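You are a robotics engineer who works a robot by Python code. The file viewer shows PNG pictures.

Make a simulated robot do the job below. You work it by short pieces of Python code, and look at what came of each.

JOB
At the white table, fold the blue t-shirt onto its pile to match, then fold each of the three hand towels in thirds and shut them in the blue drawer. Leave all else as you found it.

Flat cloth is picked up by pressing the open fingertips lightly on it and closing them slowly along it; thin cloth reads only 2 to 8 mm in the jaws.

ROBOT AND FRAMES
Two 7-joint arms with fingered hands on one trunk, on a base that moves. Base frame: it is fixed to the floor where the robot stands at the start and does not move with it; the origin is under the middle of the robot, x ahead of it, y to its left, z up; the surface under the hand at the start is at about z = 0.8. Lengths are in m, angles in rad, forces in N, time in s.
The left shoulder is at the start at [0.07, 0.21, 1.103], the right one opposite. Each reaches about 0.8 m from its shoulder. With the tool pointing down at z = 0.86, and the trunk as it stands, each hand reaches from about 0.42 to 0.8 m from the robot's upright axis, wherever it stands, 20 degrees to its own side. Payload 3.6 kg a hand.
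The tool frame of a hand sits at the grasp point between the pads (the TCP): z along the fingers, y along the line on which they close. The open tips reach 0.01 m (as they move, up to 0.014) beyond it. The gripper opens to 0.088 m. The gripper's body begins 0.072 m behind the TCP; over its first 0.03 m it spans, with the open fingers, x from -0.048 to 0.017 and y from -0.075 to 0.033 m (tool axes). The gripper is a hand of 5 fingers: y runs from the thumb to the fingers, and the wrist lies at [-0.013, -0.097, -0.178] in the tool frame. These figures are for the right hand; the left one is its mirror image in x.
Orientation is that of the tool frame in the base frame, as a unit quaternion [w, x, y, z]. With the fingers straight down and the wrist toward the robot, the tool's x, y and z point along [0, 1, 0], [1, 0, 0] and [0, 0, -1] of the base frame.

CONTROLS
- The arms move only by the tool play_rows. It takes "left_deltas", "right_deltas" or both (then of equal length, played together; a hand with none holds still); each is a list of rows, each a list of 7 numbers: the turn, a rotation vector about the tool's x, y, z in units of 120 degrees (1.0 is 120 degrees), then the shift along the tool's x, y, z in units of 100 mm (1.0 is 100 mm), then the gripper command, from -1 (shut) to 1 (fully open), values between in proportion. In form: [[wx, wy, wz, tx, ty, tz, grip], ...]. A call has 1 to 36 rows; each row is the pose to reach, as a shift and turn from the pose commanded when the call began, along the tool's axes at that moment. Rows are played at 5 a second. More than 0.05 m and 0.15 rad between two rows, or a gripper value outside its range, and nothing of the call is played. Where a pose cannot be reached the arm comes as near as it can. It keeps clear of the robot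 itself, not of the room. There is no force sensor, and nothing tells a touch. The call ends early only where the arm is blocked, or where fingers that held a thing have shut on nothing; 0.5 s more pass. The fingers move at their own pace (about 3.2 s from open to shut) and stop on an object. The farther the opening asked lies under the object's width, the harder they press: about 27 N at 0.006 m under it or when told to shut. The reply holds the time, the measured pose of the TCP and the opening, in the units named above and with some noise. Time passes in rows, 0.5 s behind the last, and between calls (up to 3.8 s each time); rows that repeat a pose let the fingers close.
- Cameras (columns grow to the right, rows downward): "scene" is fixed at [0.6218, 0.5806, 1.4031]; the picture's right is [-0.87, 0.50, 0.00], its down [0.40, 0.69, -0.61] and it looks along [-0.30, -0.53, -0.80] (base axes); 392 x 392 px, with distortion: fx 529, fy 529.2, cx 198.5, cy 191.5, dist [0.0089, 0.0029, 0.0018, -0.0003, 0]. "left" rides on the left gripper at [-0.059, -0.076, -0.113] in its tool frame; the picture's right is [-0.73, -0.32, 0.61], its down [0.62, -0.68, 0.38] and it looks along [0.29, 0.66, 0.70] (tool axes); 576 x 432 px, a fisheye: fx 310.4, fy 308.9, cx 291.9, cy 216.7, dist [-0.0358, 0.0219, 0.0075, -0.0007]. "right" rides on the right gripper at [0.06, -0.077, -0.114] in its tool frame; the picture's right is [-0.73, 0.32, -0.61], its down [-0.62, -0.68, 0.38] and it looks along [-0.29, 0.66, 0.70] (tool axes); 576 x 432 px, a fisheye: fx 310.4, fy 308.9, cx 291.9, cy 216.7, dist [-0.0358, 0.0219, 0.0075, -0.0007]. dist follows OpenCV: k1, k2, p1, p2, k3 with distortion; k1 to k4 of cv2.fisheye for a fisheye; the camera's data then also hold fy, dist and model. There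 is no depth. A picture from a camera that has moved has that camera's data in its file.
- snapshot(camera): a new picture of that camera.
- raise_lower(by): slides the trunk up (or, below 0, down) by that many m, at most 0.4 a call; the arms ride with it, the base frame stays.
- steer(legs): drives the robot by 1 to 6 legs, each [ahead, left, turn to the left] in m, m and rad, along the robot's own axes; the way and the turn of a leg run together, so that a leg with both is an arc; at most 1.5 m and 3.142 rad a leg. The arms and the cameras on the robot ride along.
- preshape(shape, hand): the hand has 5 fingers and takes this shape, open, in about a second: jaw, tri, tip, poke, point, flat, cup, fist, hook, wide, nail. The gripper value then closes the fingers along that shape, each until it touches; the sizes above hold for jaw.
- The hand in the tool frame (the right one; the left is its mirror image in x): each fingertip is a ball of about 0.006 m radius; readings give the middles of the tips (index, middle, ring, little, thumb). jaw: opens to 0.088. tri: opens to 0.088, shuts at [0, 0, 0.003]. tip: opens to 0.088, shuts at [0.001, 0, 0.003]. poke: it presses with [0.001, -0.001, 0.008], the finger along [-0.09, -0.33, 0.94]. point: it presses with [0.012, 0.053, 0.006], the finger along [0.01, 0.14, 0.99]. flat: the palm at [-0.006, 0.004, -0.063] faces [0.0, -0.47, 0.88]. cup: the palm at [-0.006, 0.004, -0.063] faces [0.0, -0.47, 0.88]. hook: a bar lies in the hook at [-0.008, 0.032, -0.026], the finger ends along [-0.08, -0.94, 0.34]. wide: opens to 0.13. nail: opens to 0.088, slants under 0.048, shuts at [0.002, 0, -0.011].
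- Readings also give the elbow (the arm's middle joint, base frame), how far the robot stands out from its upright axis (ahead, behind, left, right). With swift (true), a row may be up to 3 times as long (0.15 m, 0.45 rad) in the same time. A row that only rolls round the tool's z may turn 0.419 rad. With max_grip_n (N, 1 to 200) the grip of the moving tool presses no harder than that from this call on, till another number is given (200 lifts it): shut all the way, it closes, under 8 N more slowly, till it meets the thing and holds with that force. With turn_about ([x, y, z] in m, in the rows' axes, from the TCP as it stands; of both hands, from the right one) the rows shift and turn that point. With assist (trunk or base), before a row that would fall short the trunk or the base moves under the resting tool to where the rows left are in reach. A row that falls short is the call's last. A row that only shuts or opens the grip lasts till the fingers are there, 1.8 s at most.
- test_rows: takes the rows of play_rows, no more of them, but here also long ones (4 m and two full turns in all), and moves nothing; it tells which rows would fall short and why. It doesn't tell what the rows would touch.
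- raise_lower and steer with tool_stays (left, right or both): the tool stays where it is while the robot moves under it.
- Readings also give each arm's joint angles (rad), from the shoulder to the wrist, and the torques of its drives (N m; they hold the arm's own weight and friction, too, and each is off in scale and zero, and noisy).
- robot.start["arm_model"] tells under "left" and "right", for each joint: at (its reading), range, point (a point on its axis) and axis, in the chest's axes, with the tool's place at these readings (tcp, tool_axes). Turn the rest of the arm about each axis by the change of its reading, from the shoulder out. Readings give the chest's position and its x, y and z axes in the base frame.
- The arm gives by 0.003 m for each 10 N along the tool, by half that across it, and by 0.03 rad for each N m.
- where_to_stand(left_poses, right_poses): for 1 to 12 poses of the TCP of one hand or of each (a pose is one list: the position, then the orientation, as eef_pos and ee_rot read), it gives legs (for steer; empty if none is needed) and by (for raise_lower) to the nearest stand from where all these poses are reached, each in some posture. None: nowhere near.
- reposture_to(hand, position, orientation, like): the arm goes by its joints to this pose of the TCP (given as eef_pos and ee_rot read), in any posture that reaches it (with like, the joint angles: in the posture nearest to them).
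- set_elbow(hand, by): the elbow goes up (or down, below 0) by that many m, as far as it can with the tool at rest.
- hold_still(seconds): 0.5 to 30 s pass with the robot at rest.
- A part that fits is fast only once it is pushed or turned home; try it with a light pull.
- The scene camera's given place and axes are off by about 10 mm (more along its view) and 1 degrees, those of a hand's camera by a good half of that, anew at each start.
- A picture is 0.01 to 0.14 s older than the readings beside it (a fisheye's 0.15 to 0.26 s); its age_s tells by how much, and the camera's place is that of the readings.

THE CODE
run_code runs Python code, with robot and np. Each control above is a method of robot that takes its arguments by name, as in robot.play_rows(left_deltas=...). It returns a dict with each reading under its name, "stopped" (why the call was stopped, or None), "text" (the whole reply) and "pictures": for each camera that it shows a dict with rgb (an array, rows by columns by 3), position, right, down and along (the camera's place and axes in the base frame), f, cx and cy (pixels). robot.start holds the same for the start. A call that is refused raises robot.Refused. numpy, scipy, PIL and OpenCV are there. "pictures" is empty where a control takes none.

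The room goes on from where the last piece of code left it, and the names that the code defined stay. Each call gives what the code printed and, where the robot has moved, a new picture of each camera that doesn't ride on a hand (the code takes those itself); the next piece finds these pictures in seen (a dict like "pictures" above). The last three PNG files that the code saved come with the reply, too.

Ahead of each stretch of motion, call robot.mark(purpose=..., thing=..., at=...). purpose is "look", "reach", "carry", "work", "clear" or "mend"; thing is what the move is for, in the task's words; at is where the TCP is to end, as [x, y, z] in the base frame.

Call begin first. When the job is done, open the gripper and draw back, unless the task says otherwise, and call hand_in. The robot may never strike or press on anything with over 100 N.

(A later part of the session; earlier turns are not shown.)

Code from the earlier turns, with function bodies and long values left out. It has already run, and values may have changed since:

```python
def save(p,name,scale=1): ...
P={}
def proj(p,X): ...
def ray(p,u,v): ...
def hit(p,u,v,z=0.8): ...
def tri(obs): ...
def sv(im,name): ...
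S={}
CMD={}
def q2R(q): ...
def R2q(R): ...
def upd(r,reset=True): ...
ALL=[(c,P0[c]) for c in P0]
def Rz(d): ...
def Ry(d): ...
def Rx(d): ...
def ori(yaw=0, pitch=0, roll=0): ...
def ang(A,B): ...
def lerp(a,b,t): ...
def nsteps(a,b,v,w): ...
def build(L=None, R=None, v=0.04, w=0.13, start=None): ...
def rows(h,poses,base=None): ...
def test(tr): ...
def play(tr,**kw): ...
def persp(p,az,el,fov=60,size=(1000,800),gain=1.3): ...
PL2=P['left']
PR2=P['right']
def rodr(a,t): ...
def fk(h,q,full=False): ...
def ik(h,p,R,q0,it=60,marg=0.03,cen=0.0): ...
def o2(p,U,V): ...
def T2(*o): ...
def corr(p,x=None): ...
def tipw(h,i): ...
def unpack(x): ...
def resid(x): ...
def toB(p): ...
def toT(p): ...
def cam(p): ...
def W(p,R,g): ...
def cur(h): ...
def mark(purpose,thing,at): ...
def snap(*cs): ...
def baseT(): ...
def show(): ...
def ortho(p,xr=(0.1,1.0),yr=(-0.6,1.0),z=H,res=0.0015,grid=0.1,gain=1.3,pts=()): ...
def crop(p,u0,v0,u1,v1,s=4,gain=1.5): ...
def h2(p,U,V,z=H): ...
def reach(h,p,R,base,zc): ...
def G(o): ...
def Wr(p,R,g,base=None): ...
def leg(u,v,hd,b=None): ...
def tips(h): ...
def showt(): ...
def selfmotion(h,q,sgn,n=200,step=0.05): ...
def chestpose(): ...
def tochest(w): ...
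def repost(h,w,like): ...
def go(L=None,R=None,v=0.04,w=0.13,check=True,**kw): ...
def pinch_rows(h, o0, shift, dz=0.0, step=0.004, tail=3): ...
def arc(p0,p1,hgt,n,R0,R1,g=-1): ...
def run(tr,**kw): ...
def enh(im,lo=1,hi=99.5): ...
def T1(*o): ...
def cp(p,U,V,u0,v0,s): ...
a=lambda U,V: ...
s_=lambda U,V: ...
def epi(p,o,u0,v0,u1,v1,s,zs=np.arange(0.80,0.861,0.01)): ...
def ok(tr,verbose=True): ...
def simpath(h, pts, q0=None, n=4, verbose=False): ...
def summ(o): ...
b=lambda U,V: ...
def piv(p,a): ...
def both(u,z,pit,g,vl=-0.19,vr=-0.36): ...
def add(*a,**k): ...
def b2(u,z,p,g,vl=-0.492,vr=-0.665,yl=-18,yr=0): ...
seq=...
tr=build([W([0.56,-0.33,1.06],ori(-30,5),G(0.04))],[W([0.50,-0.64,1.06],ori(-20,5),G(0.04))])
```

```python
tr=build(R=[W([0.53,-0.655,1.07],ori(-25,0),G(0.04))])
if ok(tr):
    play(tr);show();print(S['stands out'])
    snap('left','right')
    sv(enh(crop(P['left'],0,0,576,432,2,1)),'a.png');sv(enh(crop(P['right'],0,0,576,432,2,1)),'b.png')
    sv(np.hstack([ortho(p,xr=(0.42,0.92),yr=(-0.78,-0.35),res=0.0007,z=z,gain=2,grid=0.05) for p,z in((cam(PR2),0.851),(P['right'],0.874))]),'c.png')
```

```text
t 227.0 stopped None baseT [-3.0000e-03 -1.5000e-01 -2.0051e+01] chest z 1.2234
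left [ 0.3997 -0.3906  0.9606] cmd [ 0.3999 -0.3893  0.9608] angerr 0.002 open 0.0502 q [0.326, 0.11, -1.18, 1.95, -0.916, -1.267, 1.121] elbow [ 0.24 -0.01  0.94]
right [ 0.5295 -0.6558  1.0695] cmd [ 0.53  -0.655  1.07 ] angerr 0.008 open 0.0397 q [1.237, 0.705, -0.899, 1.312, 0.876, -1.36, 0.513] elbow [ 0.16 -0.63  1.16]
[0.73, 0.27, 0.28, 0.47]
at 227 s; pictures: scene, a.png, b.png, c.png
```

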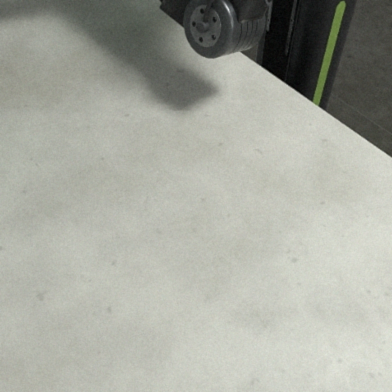

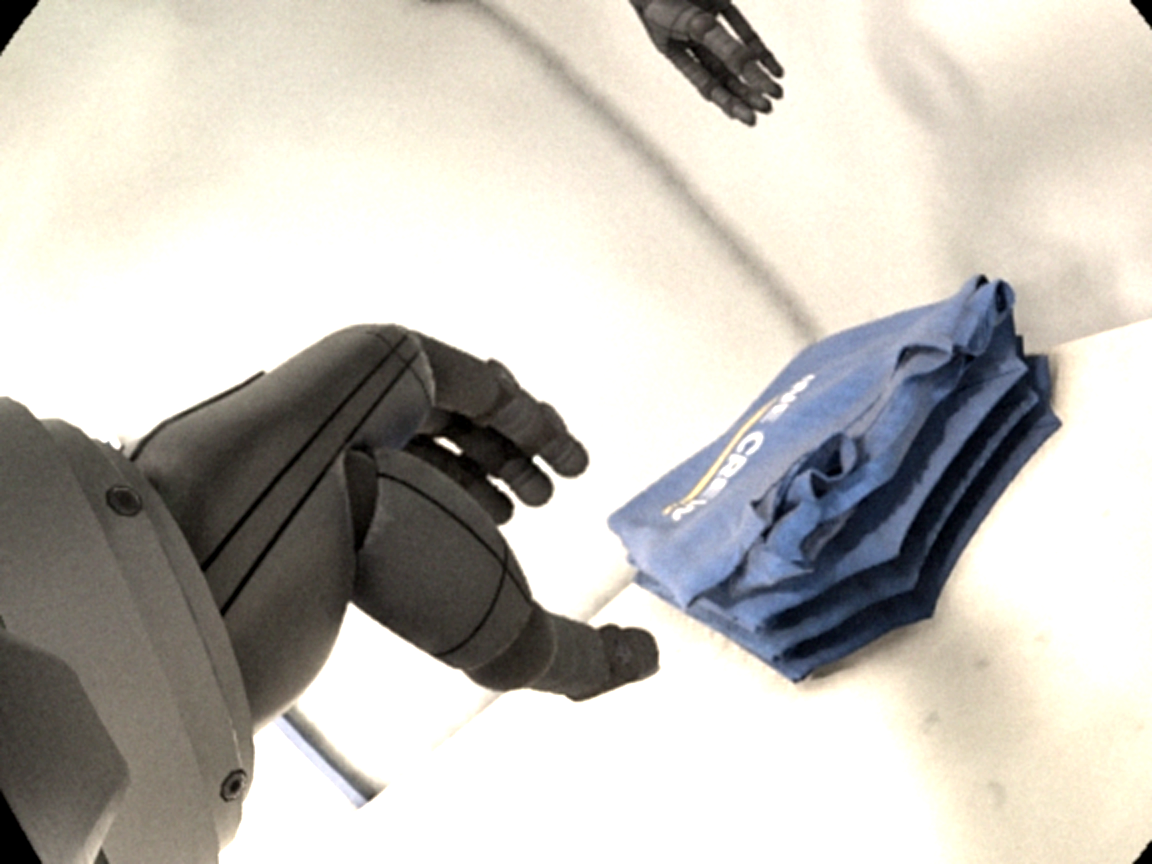

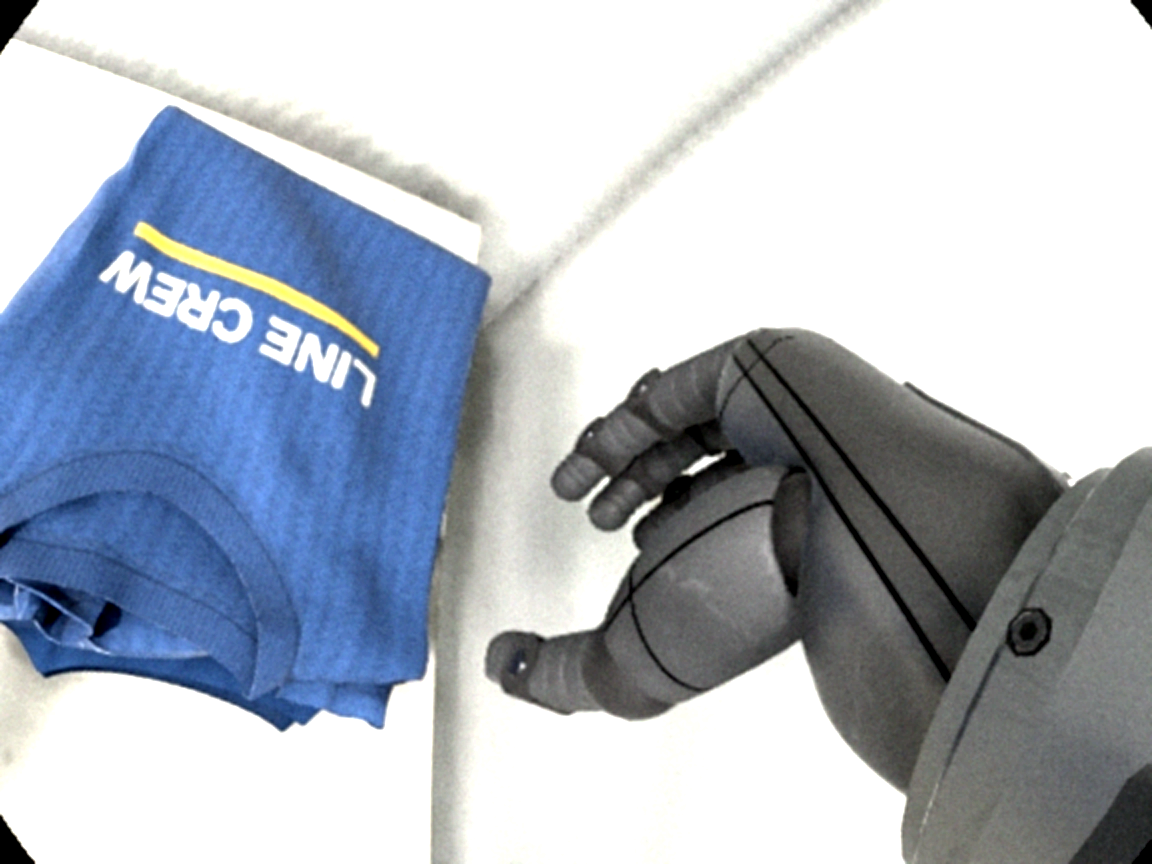

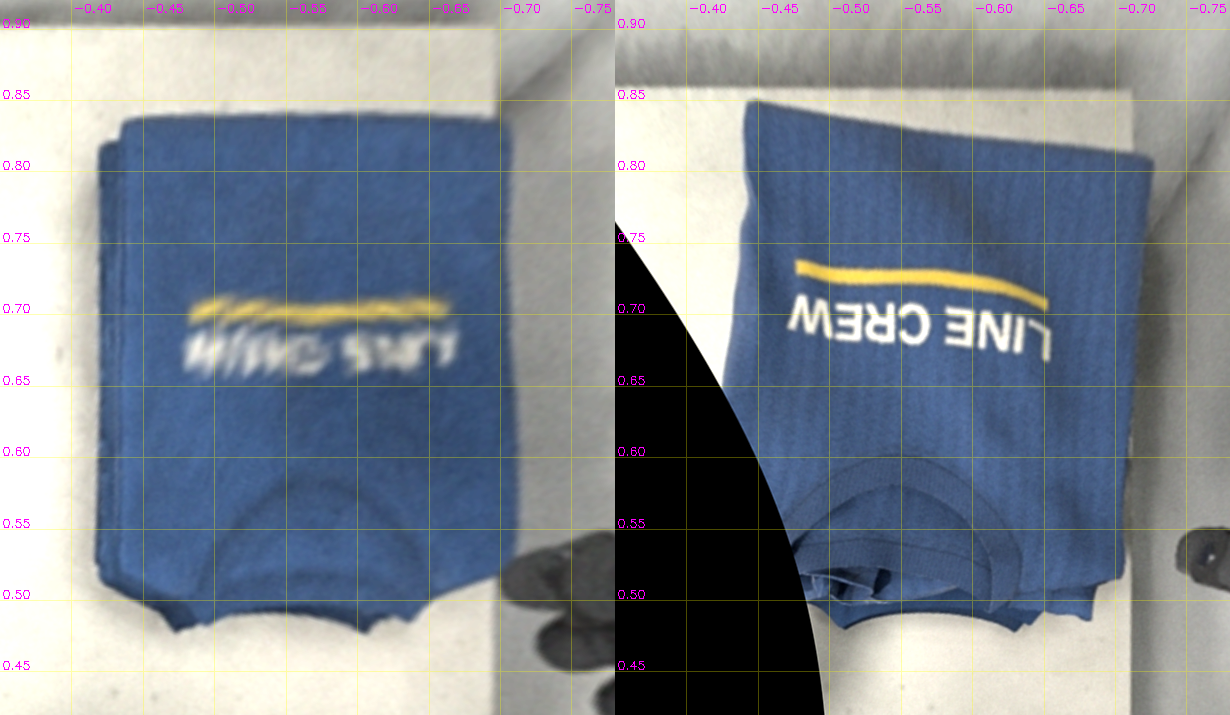

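```python
La,Ra=P['left'],P['right']
for n,a_,b_ in(('far left',(612,518),(170,107)),('far right',(812,348),(490,277)),('r shoulder',(978,277),(423,678)),('r hem',(1008,286),(382,727)),('r collar',(950,350),(252,697)),('bar l',(665,510),(137,230)),('bar r',(775,397),(378,352)),('lump',(845,436),(108,604)),('lump2',(857,455),(92,640)),('pile tip',(898,557),(45,677)),('pile tip r',(1027,371),(283,730))):
    print(n,end=' ');T2((La,)+a_,(Ra,)+b_)
Lb=cam([p for c,p in ALL if c=='left'][-2]);Rb=cam([p for c,p in ALL if c=='right'][-2])
for n,a_,b_ in(('l shoulder',(626,703),(0,268)),('lump',(835,523),(140,420)),('r shoulder',(1043,288),(478,680)),('r collar',(998,413),(277,606))):
    print(n,end=' ');T2((Lb,)+a_,(Rb,)+b_)
T2((Lb,626,703),(La,686,606))
sv(enh(crop(La,290,120,550,350,5,1)),'a.png')
```

```text
far left [ 0.8257 -0.4519  0.8928] [0.0009 0.0009]
far right [ 0.7984 -0.7209  0.8833] [0.0002 0.0002]
r shoulder [ 0.5173 -0.6949  0.8898] [0.0037 0.0037]
r hem [ 0.488  -0.6786  0.8813] [0.0017 0.0017]
r collar [ 0.4936 -0.6106  0.8842] [0.0017 0.0017]
bar l [ 0.7253 -0.4782  0.8837] [0.0023 0.0023]
bar r [ 0.707  -0.6303  0.8893] [0.0216 0.0216]
lump [ 0.5201 -0.5364  0.8888] [0.001 0.001]
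lump2 [ 0.5037 -0.5291  0.8821] [0.0033 0.0033]
pile tip [ 0.4802 -0.5018  0.8394] [0.0028 0.0028]
pile tip r [ 0.4776 -0.636   0.8446] [0.0005 0.0005]
l shoulder [ 0.55   -0.4161  0.8756] [0.0022 0.0022]
lump [ 0.511  -0.5296  0.8927] [0.0014 0.0014]
r shoulder [ 0.5096 -0.6813  0.8936] [0.0015 0.0015]
r collar [ 0.4906 -0.6053  0.883 ] [0.0009 0.0009]
[ 0.5463 -0.417   0.8783] [0.0011 0.0011]
at 227 s; pictures: a.png
```

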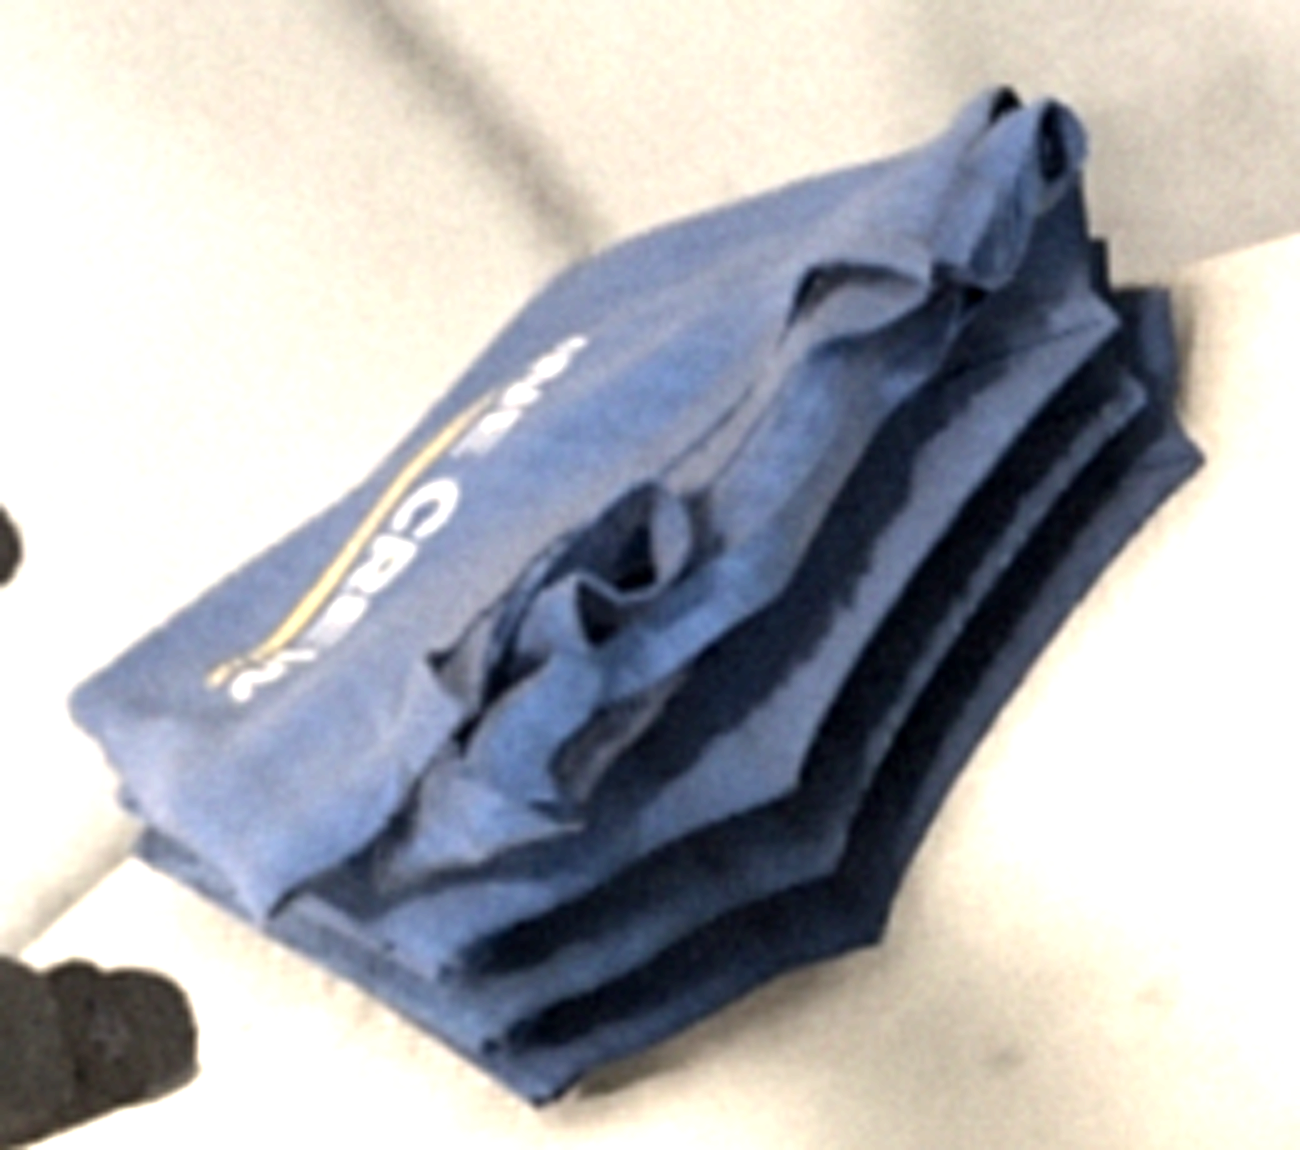

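```python
tr=build([Wr([0.50,0.10,1.0],ori(0,30),G(0.05)),Wr([0.52,0.26,1.08],ori(10,0),G(0.05))],[Wr([0.6,-0.25,1.08],ori(-5,0),G(0.05)),Wr([0.52,-0.2,1.08],ori(-10,0),G(0.05))])
if ok(tr):
    mark('reach','the hand towels',[0.37,0.65,1.08])
    play(tr);show();print(S['stands out'])
    upd(robot.steer(legs=[leg(-0.15,0.10,0),leg(-0.17,0.85,0,(-0.15,0.10,0))]));show()
    snap('left','right')
    save(P['left'],'a.png',2);save(P['right'],'b.png',2)
    sv(np.hstack([ortho(P[c],xr=(0.1,0.95),yr=(0.5,1.3),res=0.001,z=0.815,gain=1.3,grid=0.1) for c in('left','right')]),'c.png')
```

```text
left hand would fall short: row 7, 8, 9, 10 (row 7: the arm would meet the robot's body; short by 0.037 m and 0.122 rad; another posture of the arm reaches the last pose; with assist the robot looks for a place from which the rows are in reach)
at 227 s; pictures: scene
```

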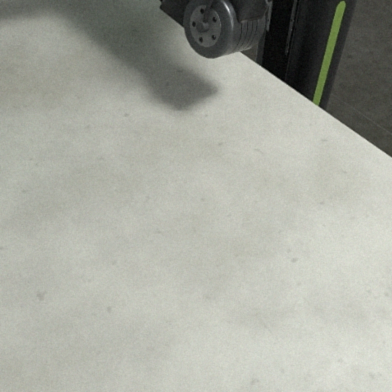

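```python
mark('reach','the hand towels',[0.37,0.65,1.08])
go([Wr([0.52,0.24,1.02],ori(5,40),G(0.05))],[Wr([0.56,-0.22,1.08],ori(-8,0),G(0.05))])
keep=dict(CMD);upd(robot.set_elbow(hand='left',by=0.2));CMD.update(keep);show()
tr=build([Wr([0.52,0.26,1.08],ori(10,0),G(0.05))],[Wr([0.52,-0.2,1.08],ori(-10,0),G(0.05))])
if ok(tr):
    play(tr);show();print(S['stands out'])
    upd(robot.steer(legs=[leg(-0.15,0.10,0),leg(-0.17,0.85,0,(-0.15,0.10,0))]));show()
    snap('left','right')
    save(P['left'],'a.png',2);save(P['right'],'b.png',2)
    sv(np.hstack([ortho(P[c],xr=(0.1,0.95),yr=(0.5,1.3),res=0.001,z=0.815,gain=1.3,grid=0.1) for c in('left','right')]),'c.png')
```

```text
t 232.4 stopped None baseT [-3.0000e-03 -1.5000e-01 -2.0051e+01] chest z 1.2237
left [ 0.5681 -0.1043  1.0192] cmd [ 0.5679 -0.1031  1.02  ] angerr 0.001 open 0.0502 q [1.567, 1.157, -2.091, 2.339, -0.248, -1.281, 1.894] elbow [0.37 0.23 1.21]
right [ 0.4477 -0.5491  1.0799] cmd [ 0.4477 -0.5489  1.08  ] angerr 0.005 open 0.0496 q [1.649, 0.955, -1.557, 1.927, 1.056, -1.344, 1.161] elbow [ 0.1  -0.66  1.24]
t 234.2 stopped None baseT [-3.0000e-03 -1.5000e-01 -2.0051e+01] chest z 1.2228
left [ 0.575  -0.085   1.0789] cmd [ 0.5747 -0.0843  1.08  ] angerr 0.003 open 0.0505 q [1.97, 1.112, -1.922, 2.089, 1.115, -1.243, 1.248] elbow [0.37 0.22 1.28]
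right [ 0.4171 -0.5171  1.0794] cmd [ 0.417  -0.5164  1.08  ] angerr 0.003 open 0.0496 q [1.836, 0.962, -1.765, 2.098, 1.077, -1.356, 1.375] elbow [ 0.09 -0.66  1.27]
[0.58, 0.27, 0.54, 0.51]
t 240.3 stopped None baseT [-0.173  0.856  0.519] chest z 1.2228
left [0.3422 1.1196 1.0795] cmd [0.3422 1.1196 1.0795] angerr 0.000 open 0.0505 q [1.97, 1.11, -1.922, 2.091, 1.114, -1.244, 1.25] elbow [0.05 1.33 1.28]
right [0.3465 0.6595 1.0794] cmd [0.3465 0.6595 1.0794] angerr 0.000 open 0.0496 q [1.836, 0.962, -1.763, 2.098, 1.079, -1.356, 1.375] elbow [0.09 0.41 1.27]
at 240 s; pictures: scene, a.png, b.png, c.png
```

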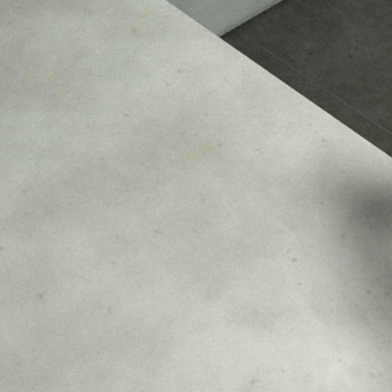

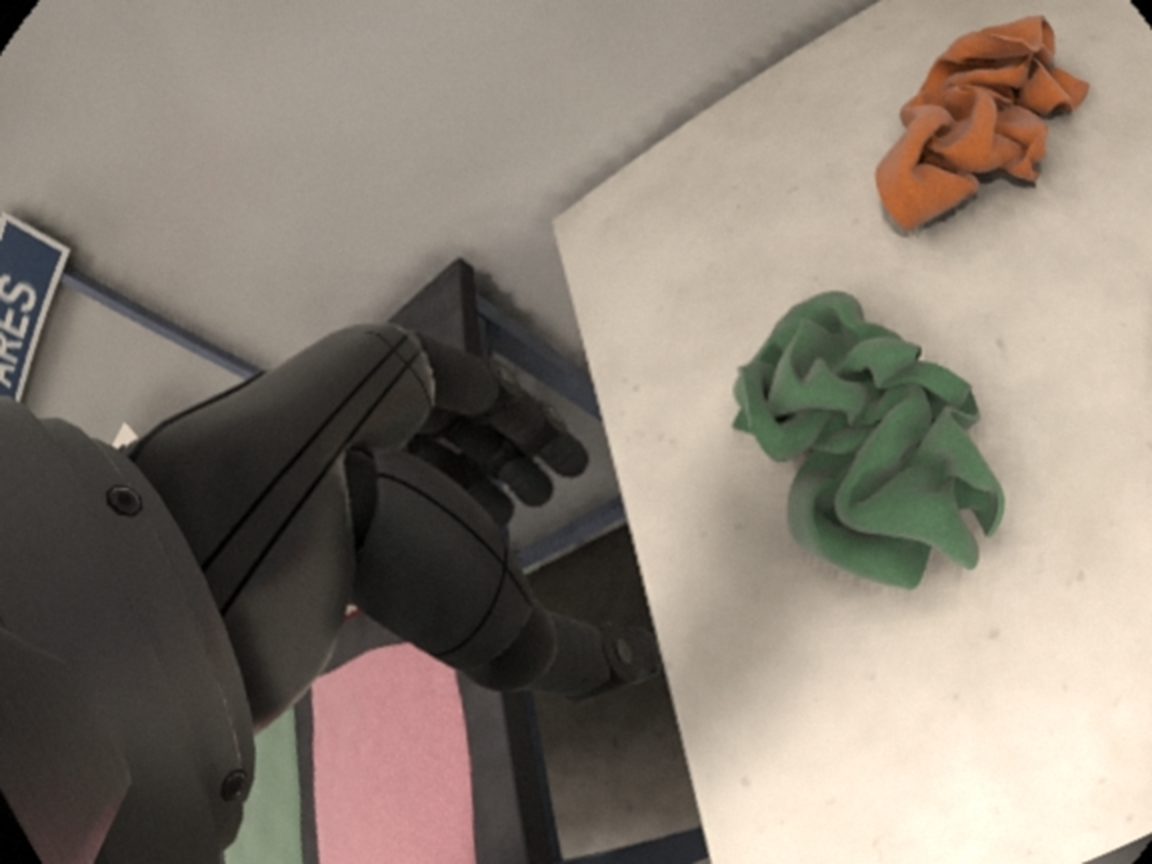

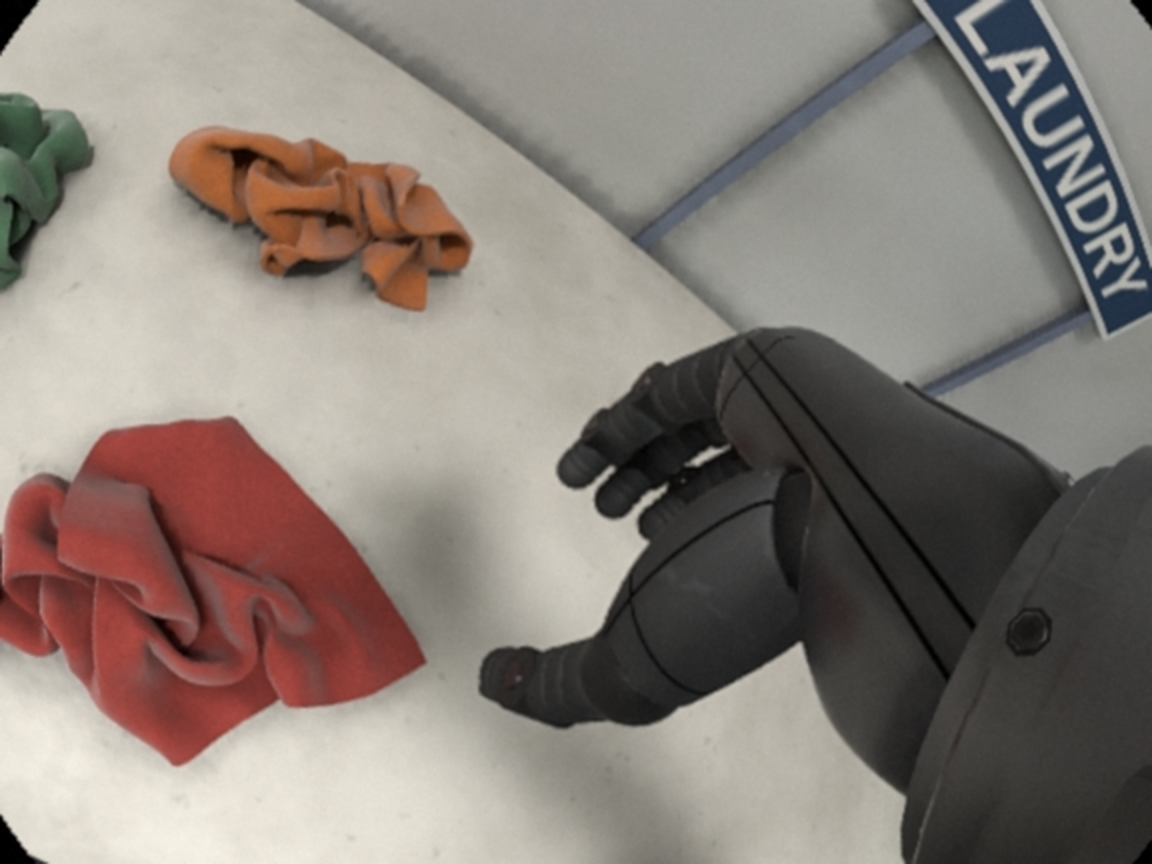

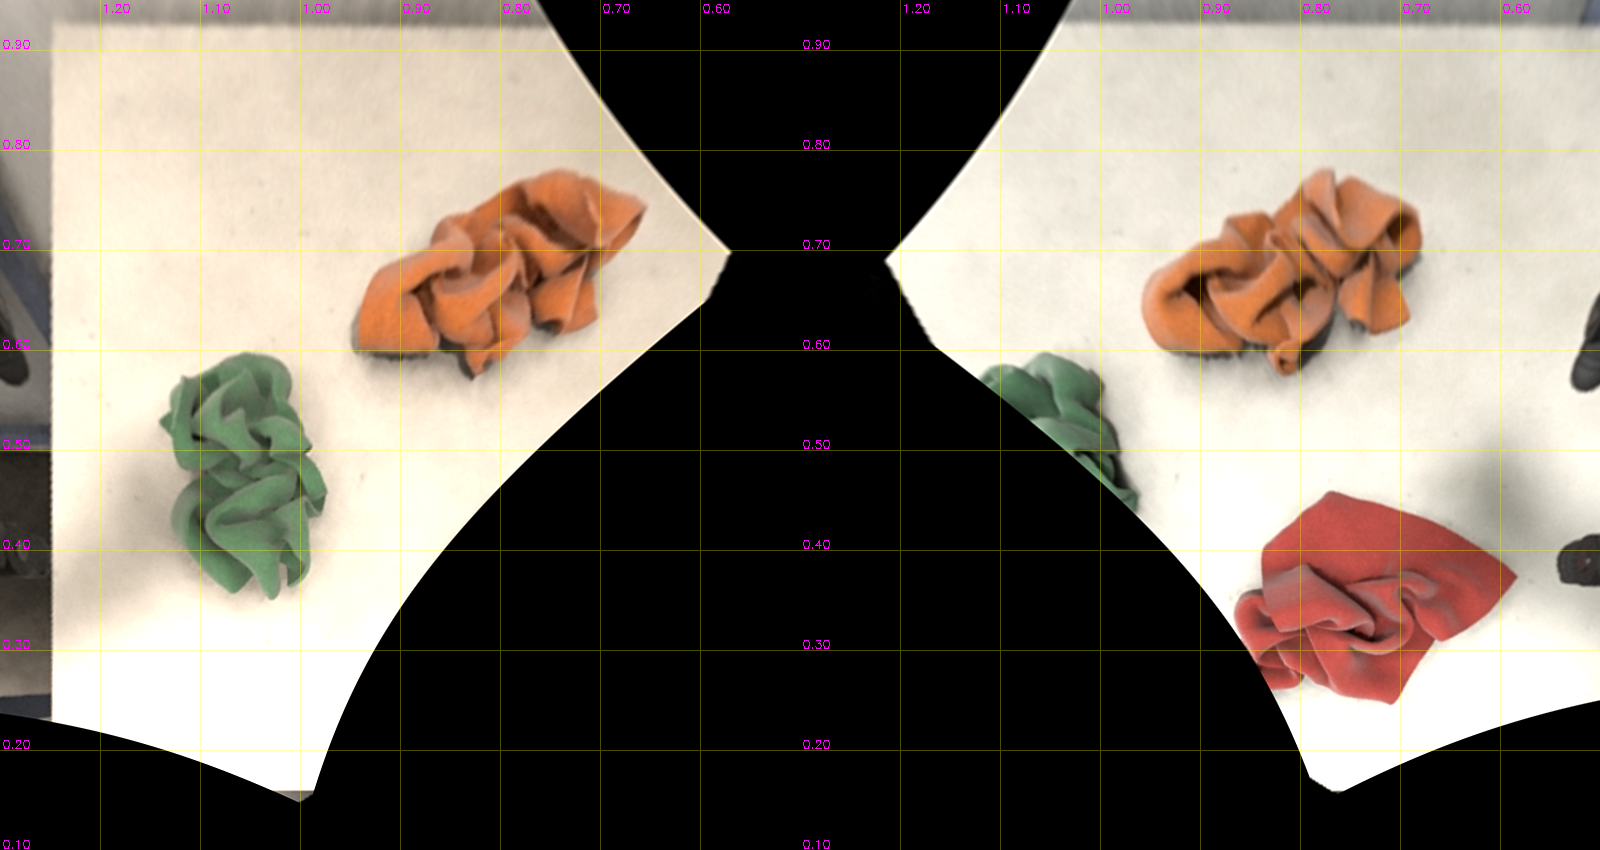

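```python
LT,RT0=P['left'],P['right']
def auto(im,target=200):
    g=im.astype(float); m=(g.max(2)-g.min(2))>0.25*g.max(2)
    b=np.percentile(g.max(2)[m],98) if m.sum()>100 else 255
    return np.clip(g*230/b,0,255).astype(np.uint8)
sv(auto(crop(RT0,0,195,230,395,5,1)),'a.png')
sv(auto(crop(PL2,400,290,576,432,6,1)),'b.png')
Rs=cam([p for c,p in ALL if c=='right'][16]);print(Rs['position'])
sv(auto(crop(Rs,180,5,360,225,5,1)),'c.png')
```

```text
[ 0.47990477 -0.0130262   0.9844049 ]
at 240 s; pictures: a.png, b.png, c.png
```

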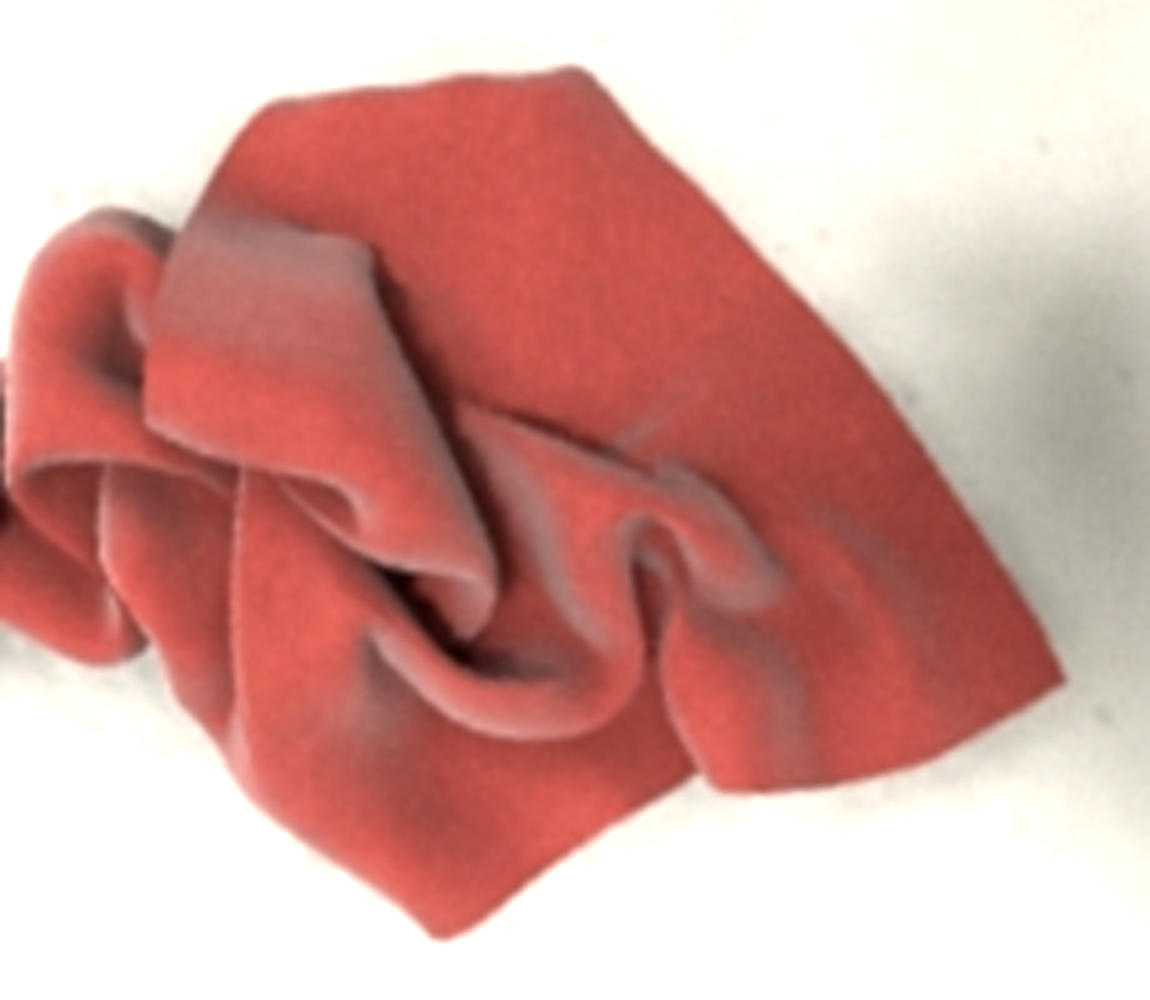

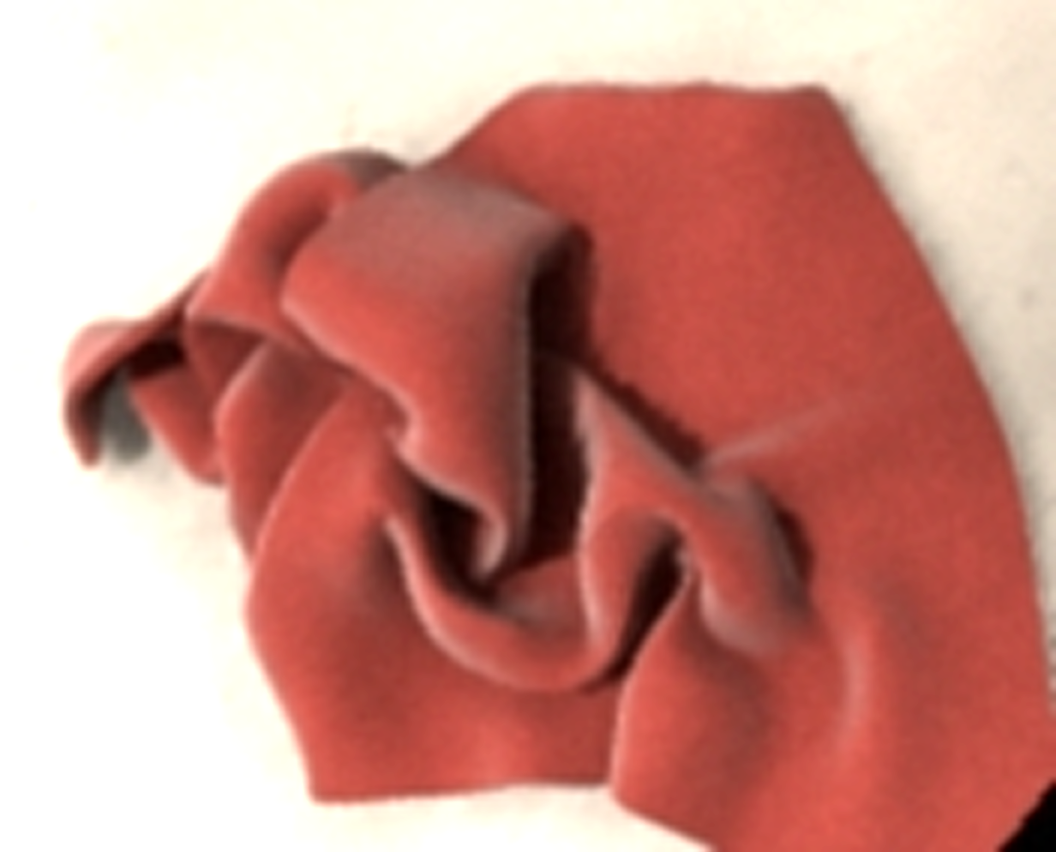

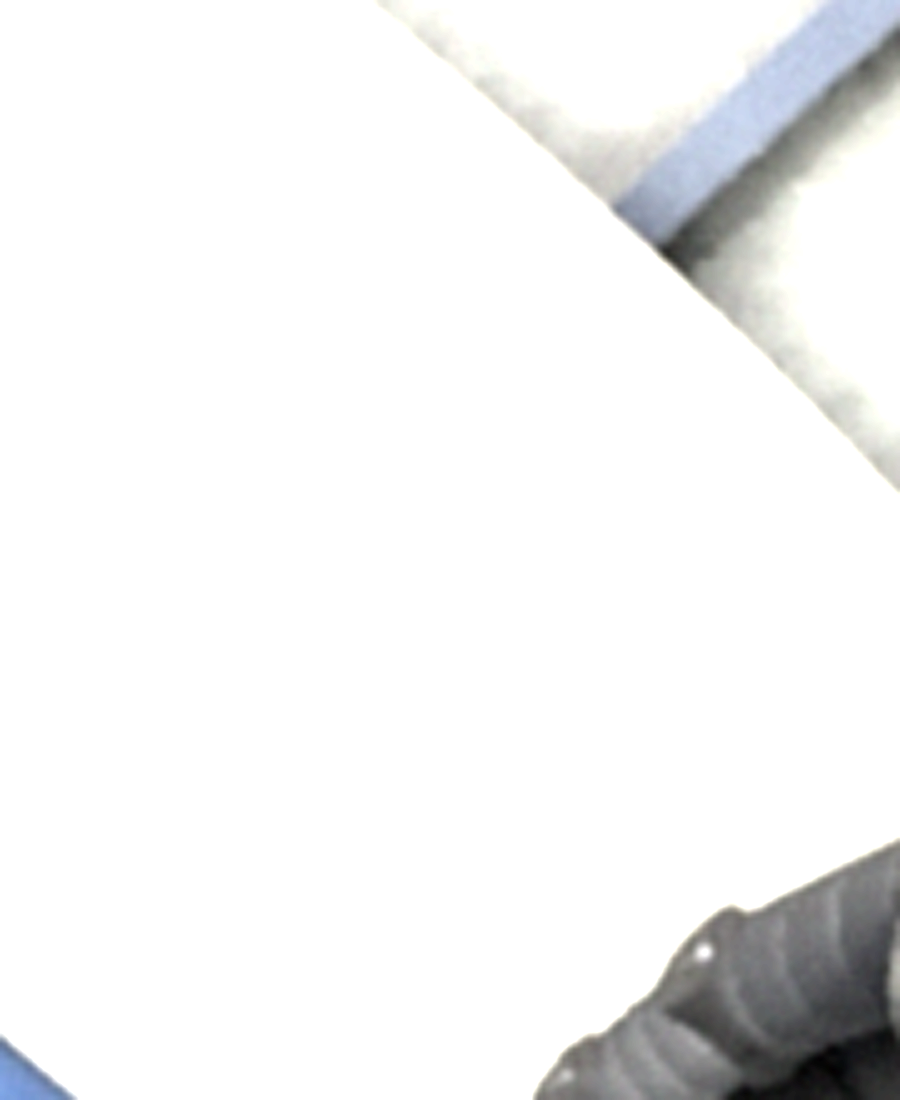

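```python
cA=h2(RT0,426,661,0.804);cB=h2(RT0,177,766,0.804);print(cA,cB)
B=(-0.12,0.33,40)
for h,c,y in(('left',cB,55),('right',cA,75)):
    print(summ(simpath(h,[([c[0],c[1],0.81],ori(y),B,1.22)],S[h+'_joint angles'])))
mark('reach','the red hand towel: two corners',[cA[0],cA[1],0.87])
upd(robot.steer(legs=[leg(*B)]));show()
g=G(0.038)
def dirv(a): return np.array([np.cos(np.radians(a)),np.sin(np.radians(a)),0])
pA=cA+0.034*dirv(88);pB=cB+0.036*dirv(35)
go([W([pB[0],pB[1],0.875],ori(50),g)],[W([pA[0],pA[1],0.875],ori(80),g)],w=0.14);show()
snap('left','right')
sv(np.hstack([ortho(P[c],xr=(0.18,0.52),yr=(0.52,0.9),res=0.0005,z=0.804,gain=1.2,grid=0.05,pts=[cA,cB,pA,pB]) for c in('left','right')]),'c.png')
save(P['left'],'a.png',2);save(P['right'],'b.png',2)
```

```text
[0.37708883 0.57888442 0.804     ] [0.24516924 0.70694741 0.804     ]
ok
ok
t 243.6 stopped None baseT [-0.12   0.324 40.683] chest z 1.2228
left [0.1054 0.8621 1.0786] cmd [0.1054 0.8621 1.0786] angerr 0.000 open 0.0505 q [1.97, 1.11, -1.922, 2.089, 1.114, -1.243, 1.25] elbow [-0.26  0.83  1.28]
right [0.4065 0.5141 1.0794] cmd [0.4065 0.5141 1.0794] angerr 0.000 open 0.0496 q [1.836, 0.962, -1.763, 2.098, 1.079, -1.354, 1.374] elbow [0.37 0.16 1.27]
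t 246.4 stopped None baseT [-0.12   0.324 40.626] chest z 1.2242
left [0.2758 0.7266 0.8755] cmd [0.2747 0.7276 0.875 ] angerr 0.004 open 0.0374 q [1.456, 0.36, -1.967, 1.627, 0.716, -1.18, 1.775] elbow [-0.03  0.79  1.18]
right [0.3788 0.6117 0.8756] cmd [0.3783 0.6129 0.875 ] angerr 0.006 open 0.0377 q [1.51, 0.656, -2.033, 1.623, 1.065, -0.487, 0.628] elbow [0.38 0.26 1.2 ]
at 246 s; pictures: scene, c.png, a.png, b.png
```

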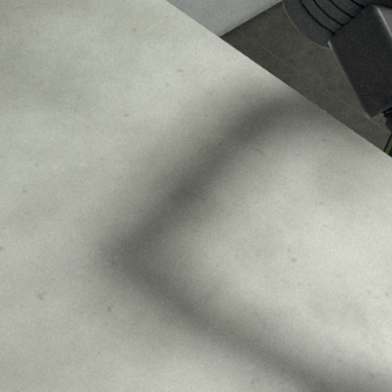

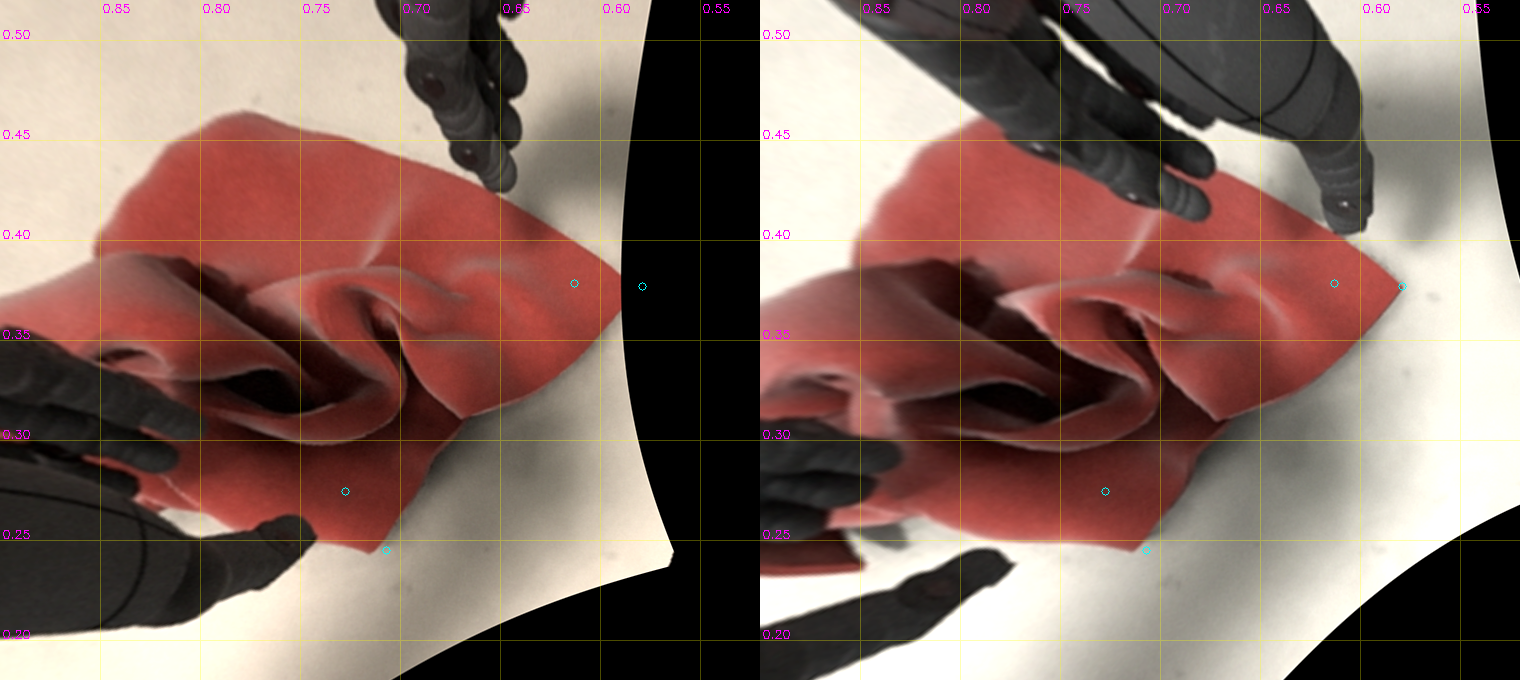

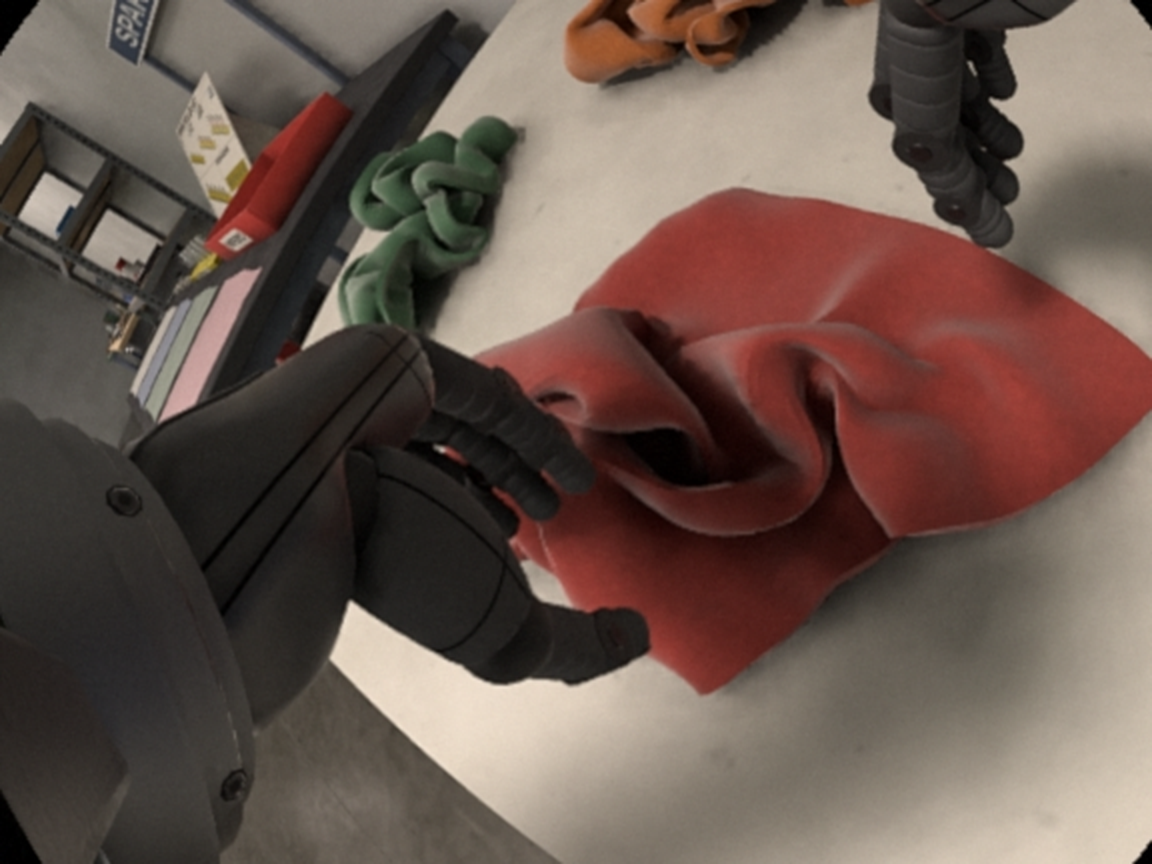

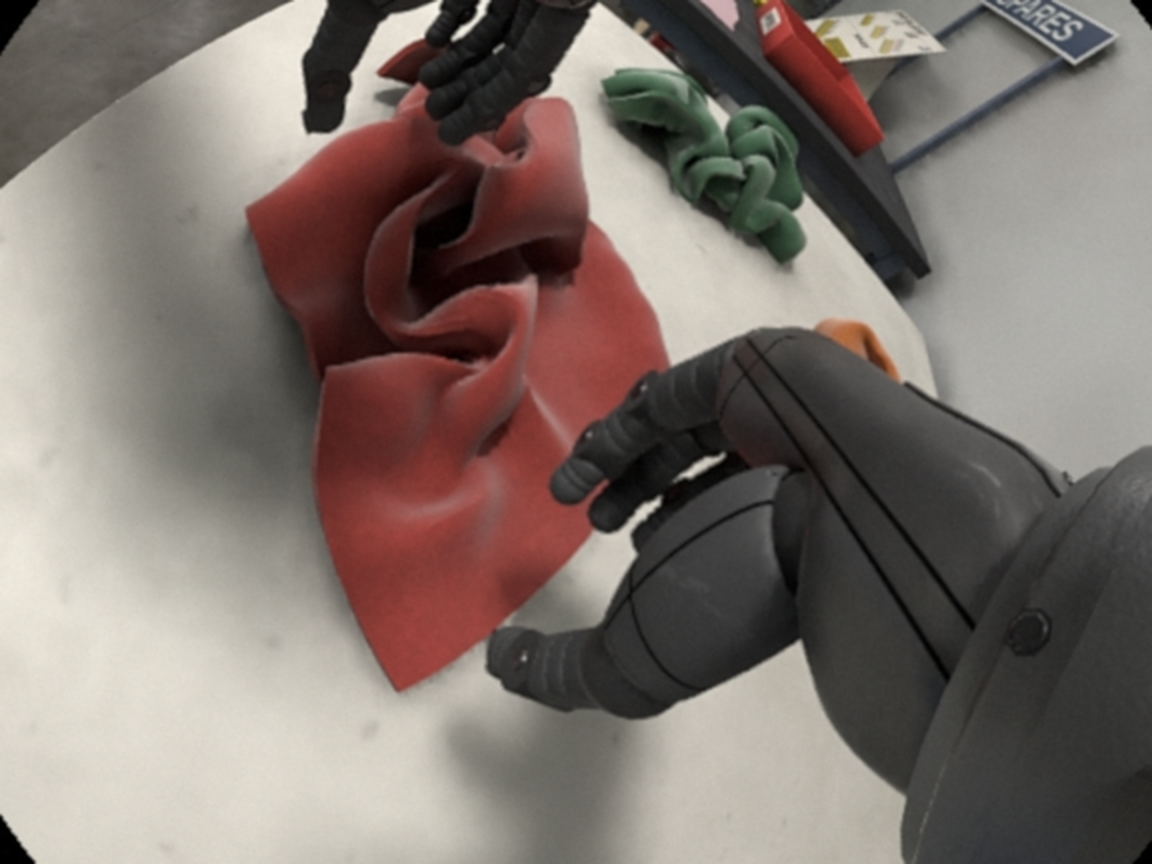

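```python
import inspect
showt()
snap('left','right')
save(P['left'],'l.png',2); save(P['right'],'r.png',2)
```

```text
left tips z [0.8717 0.8729 0.8757 0.8854 0.8723] local z [0.0038, 0.0026, -0.0003, -0.01, 0.0032] tq [14.4, -0.38, 5.94, 0.4, -0.33, -0.03, -0.04]
right tips z [0.8731 0.8723 0.8762 0.8861 0.8726] local z [0.0026, 0.0034, -0.0004, -0.0102, 0.0029] tq [13.57, 0.49, 6.23, 0.13, -0.08, 0.42, -0.02]
at 246 s; pictures: l.png, r.png
```

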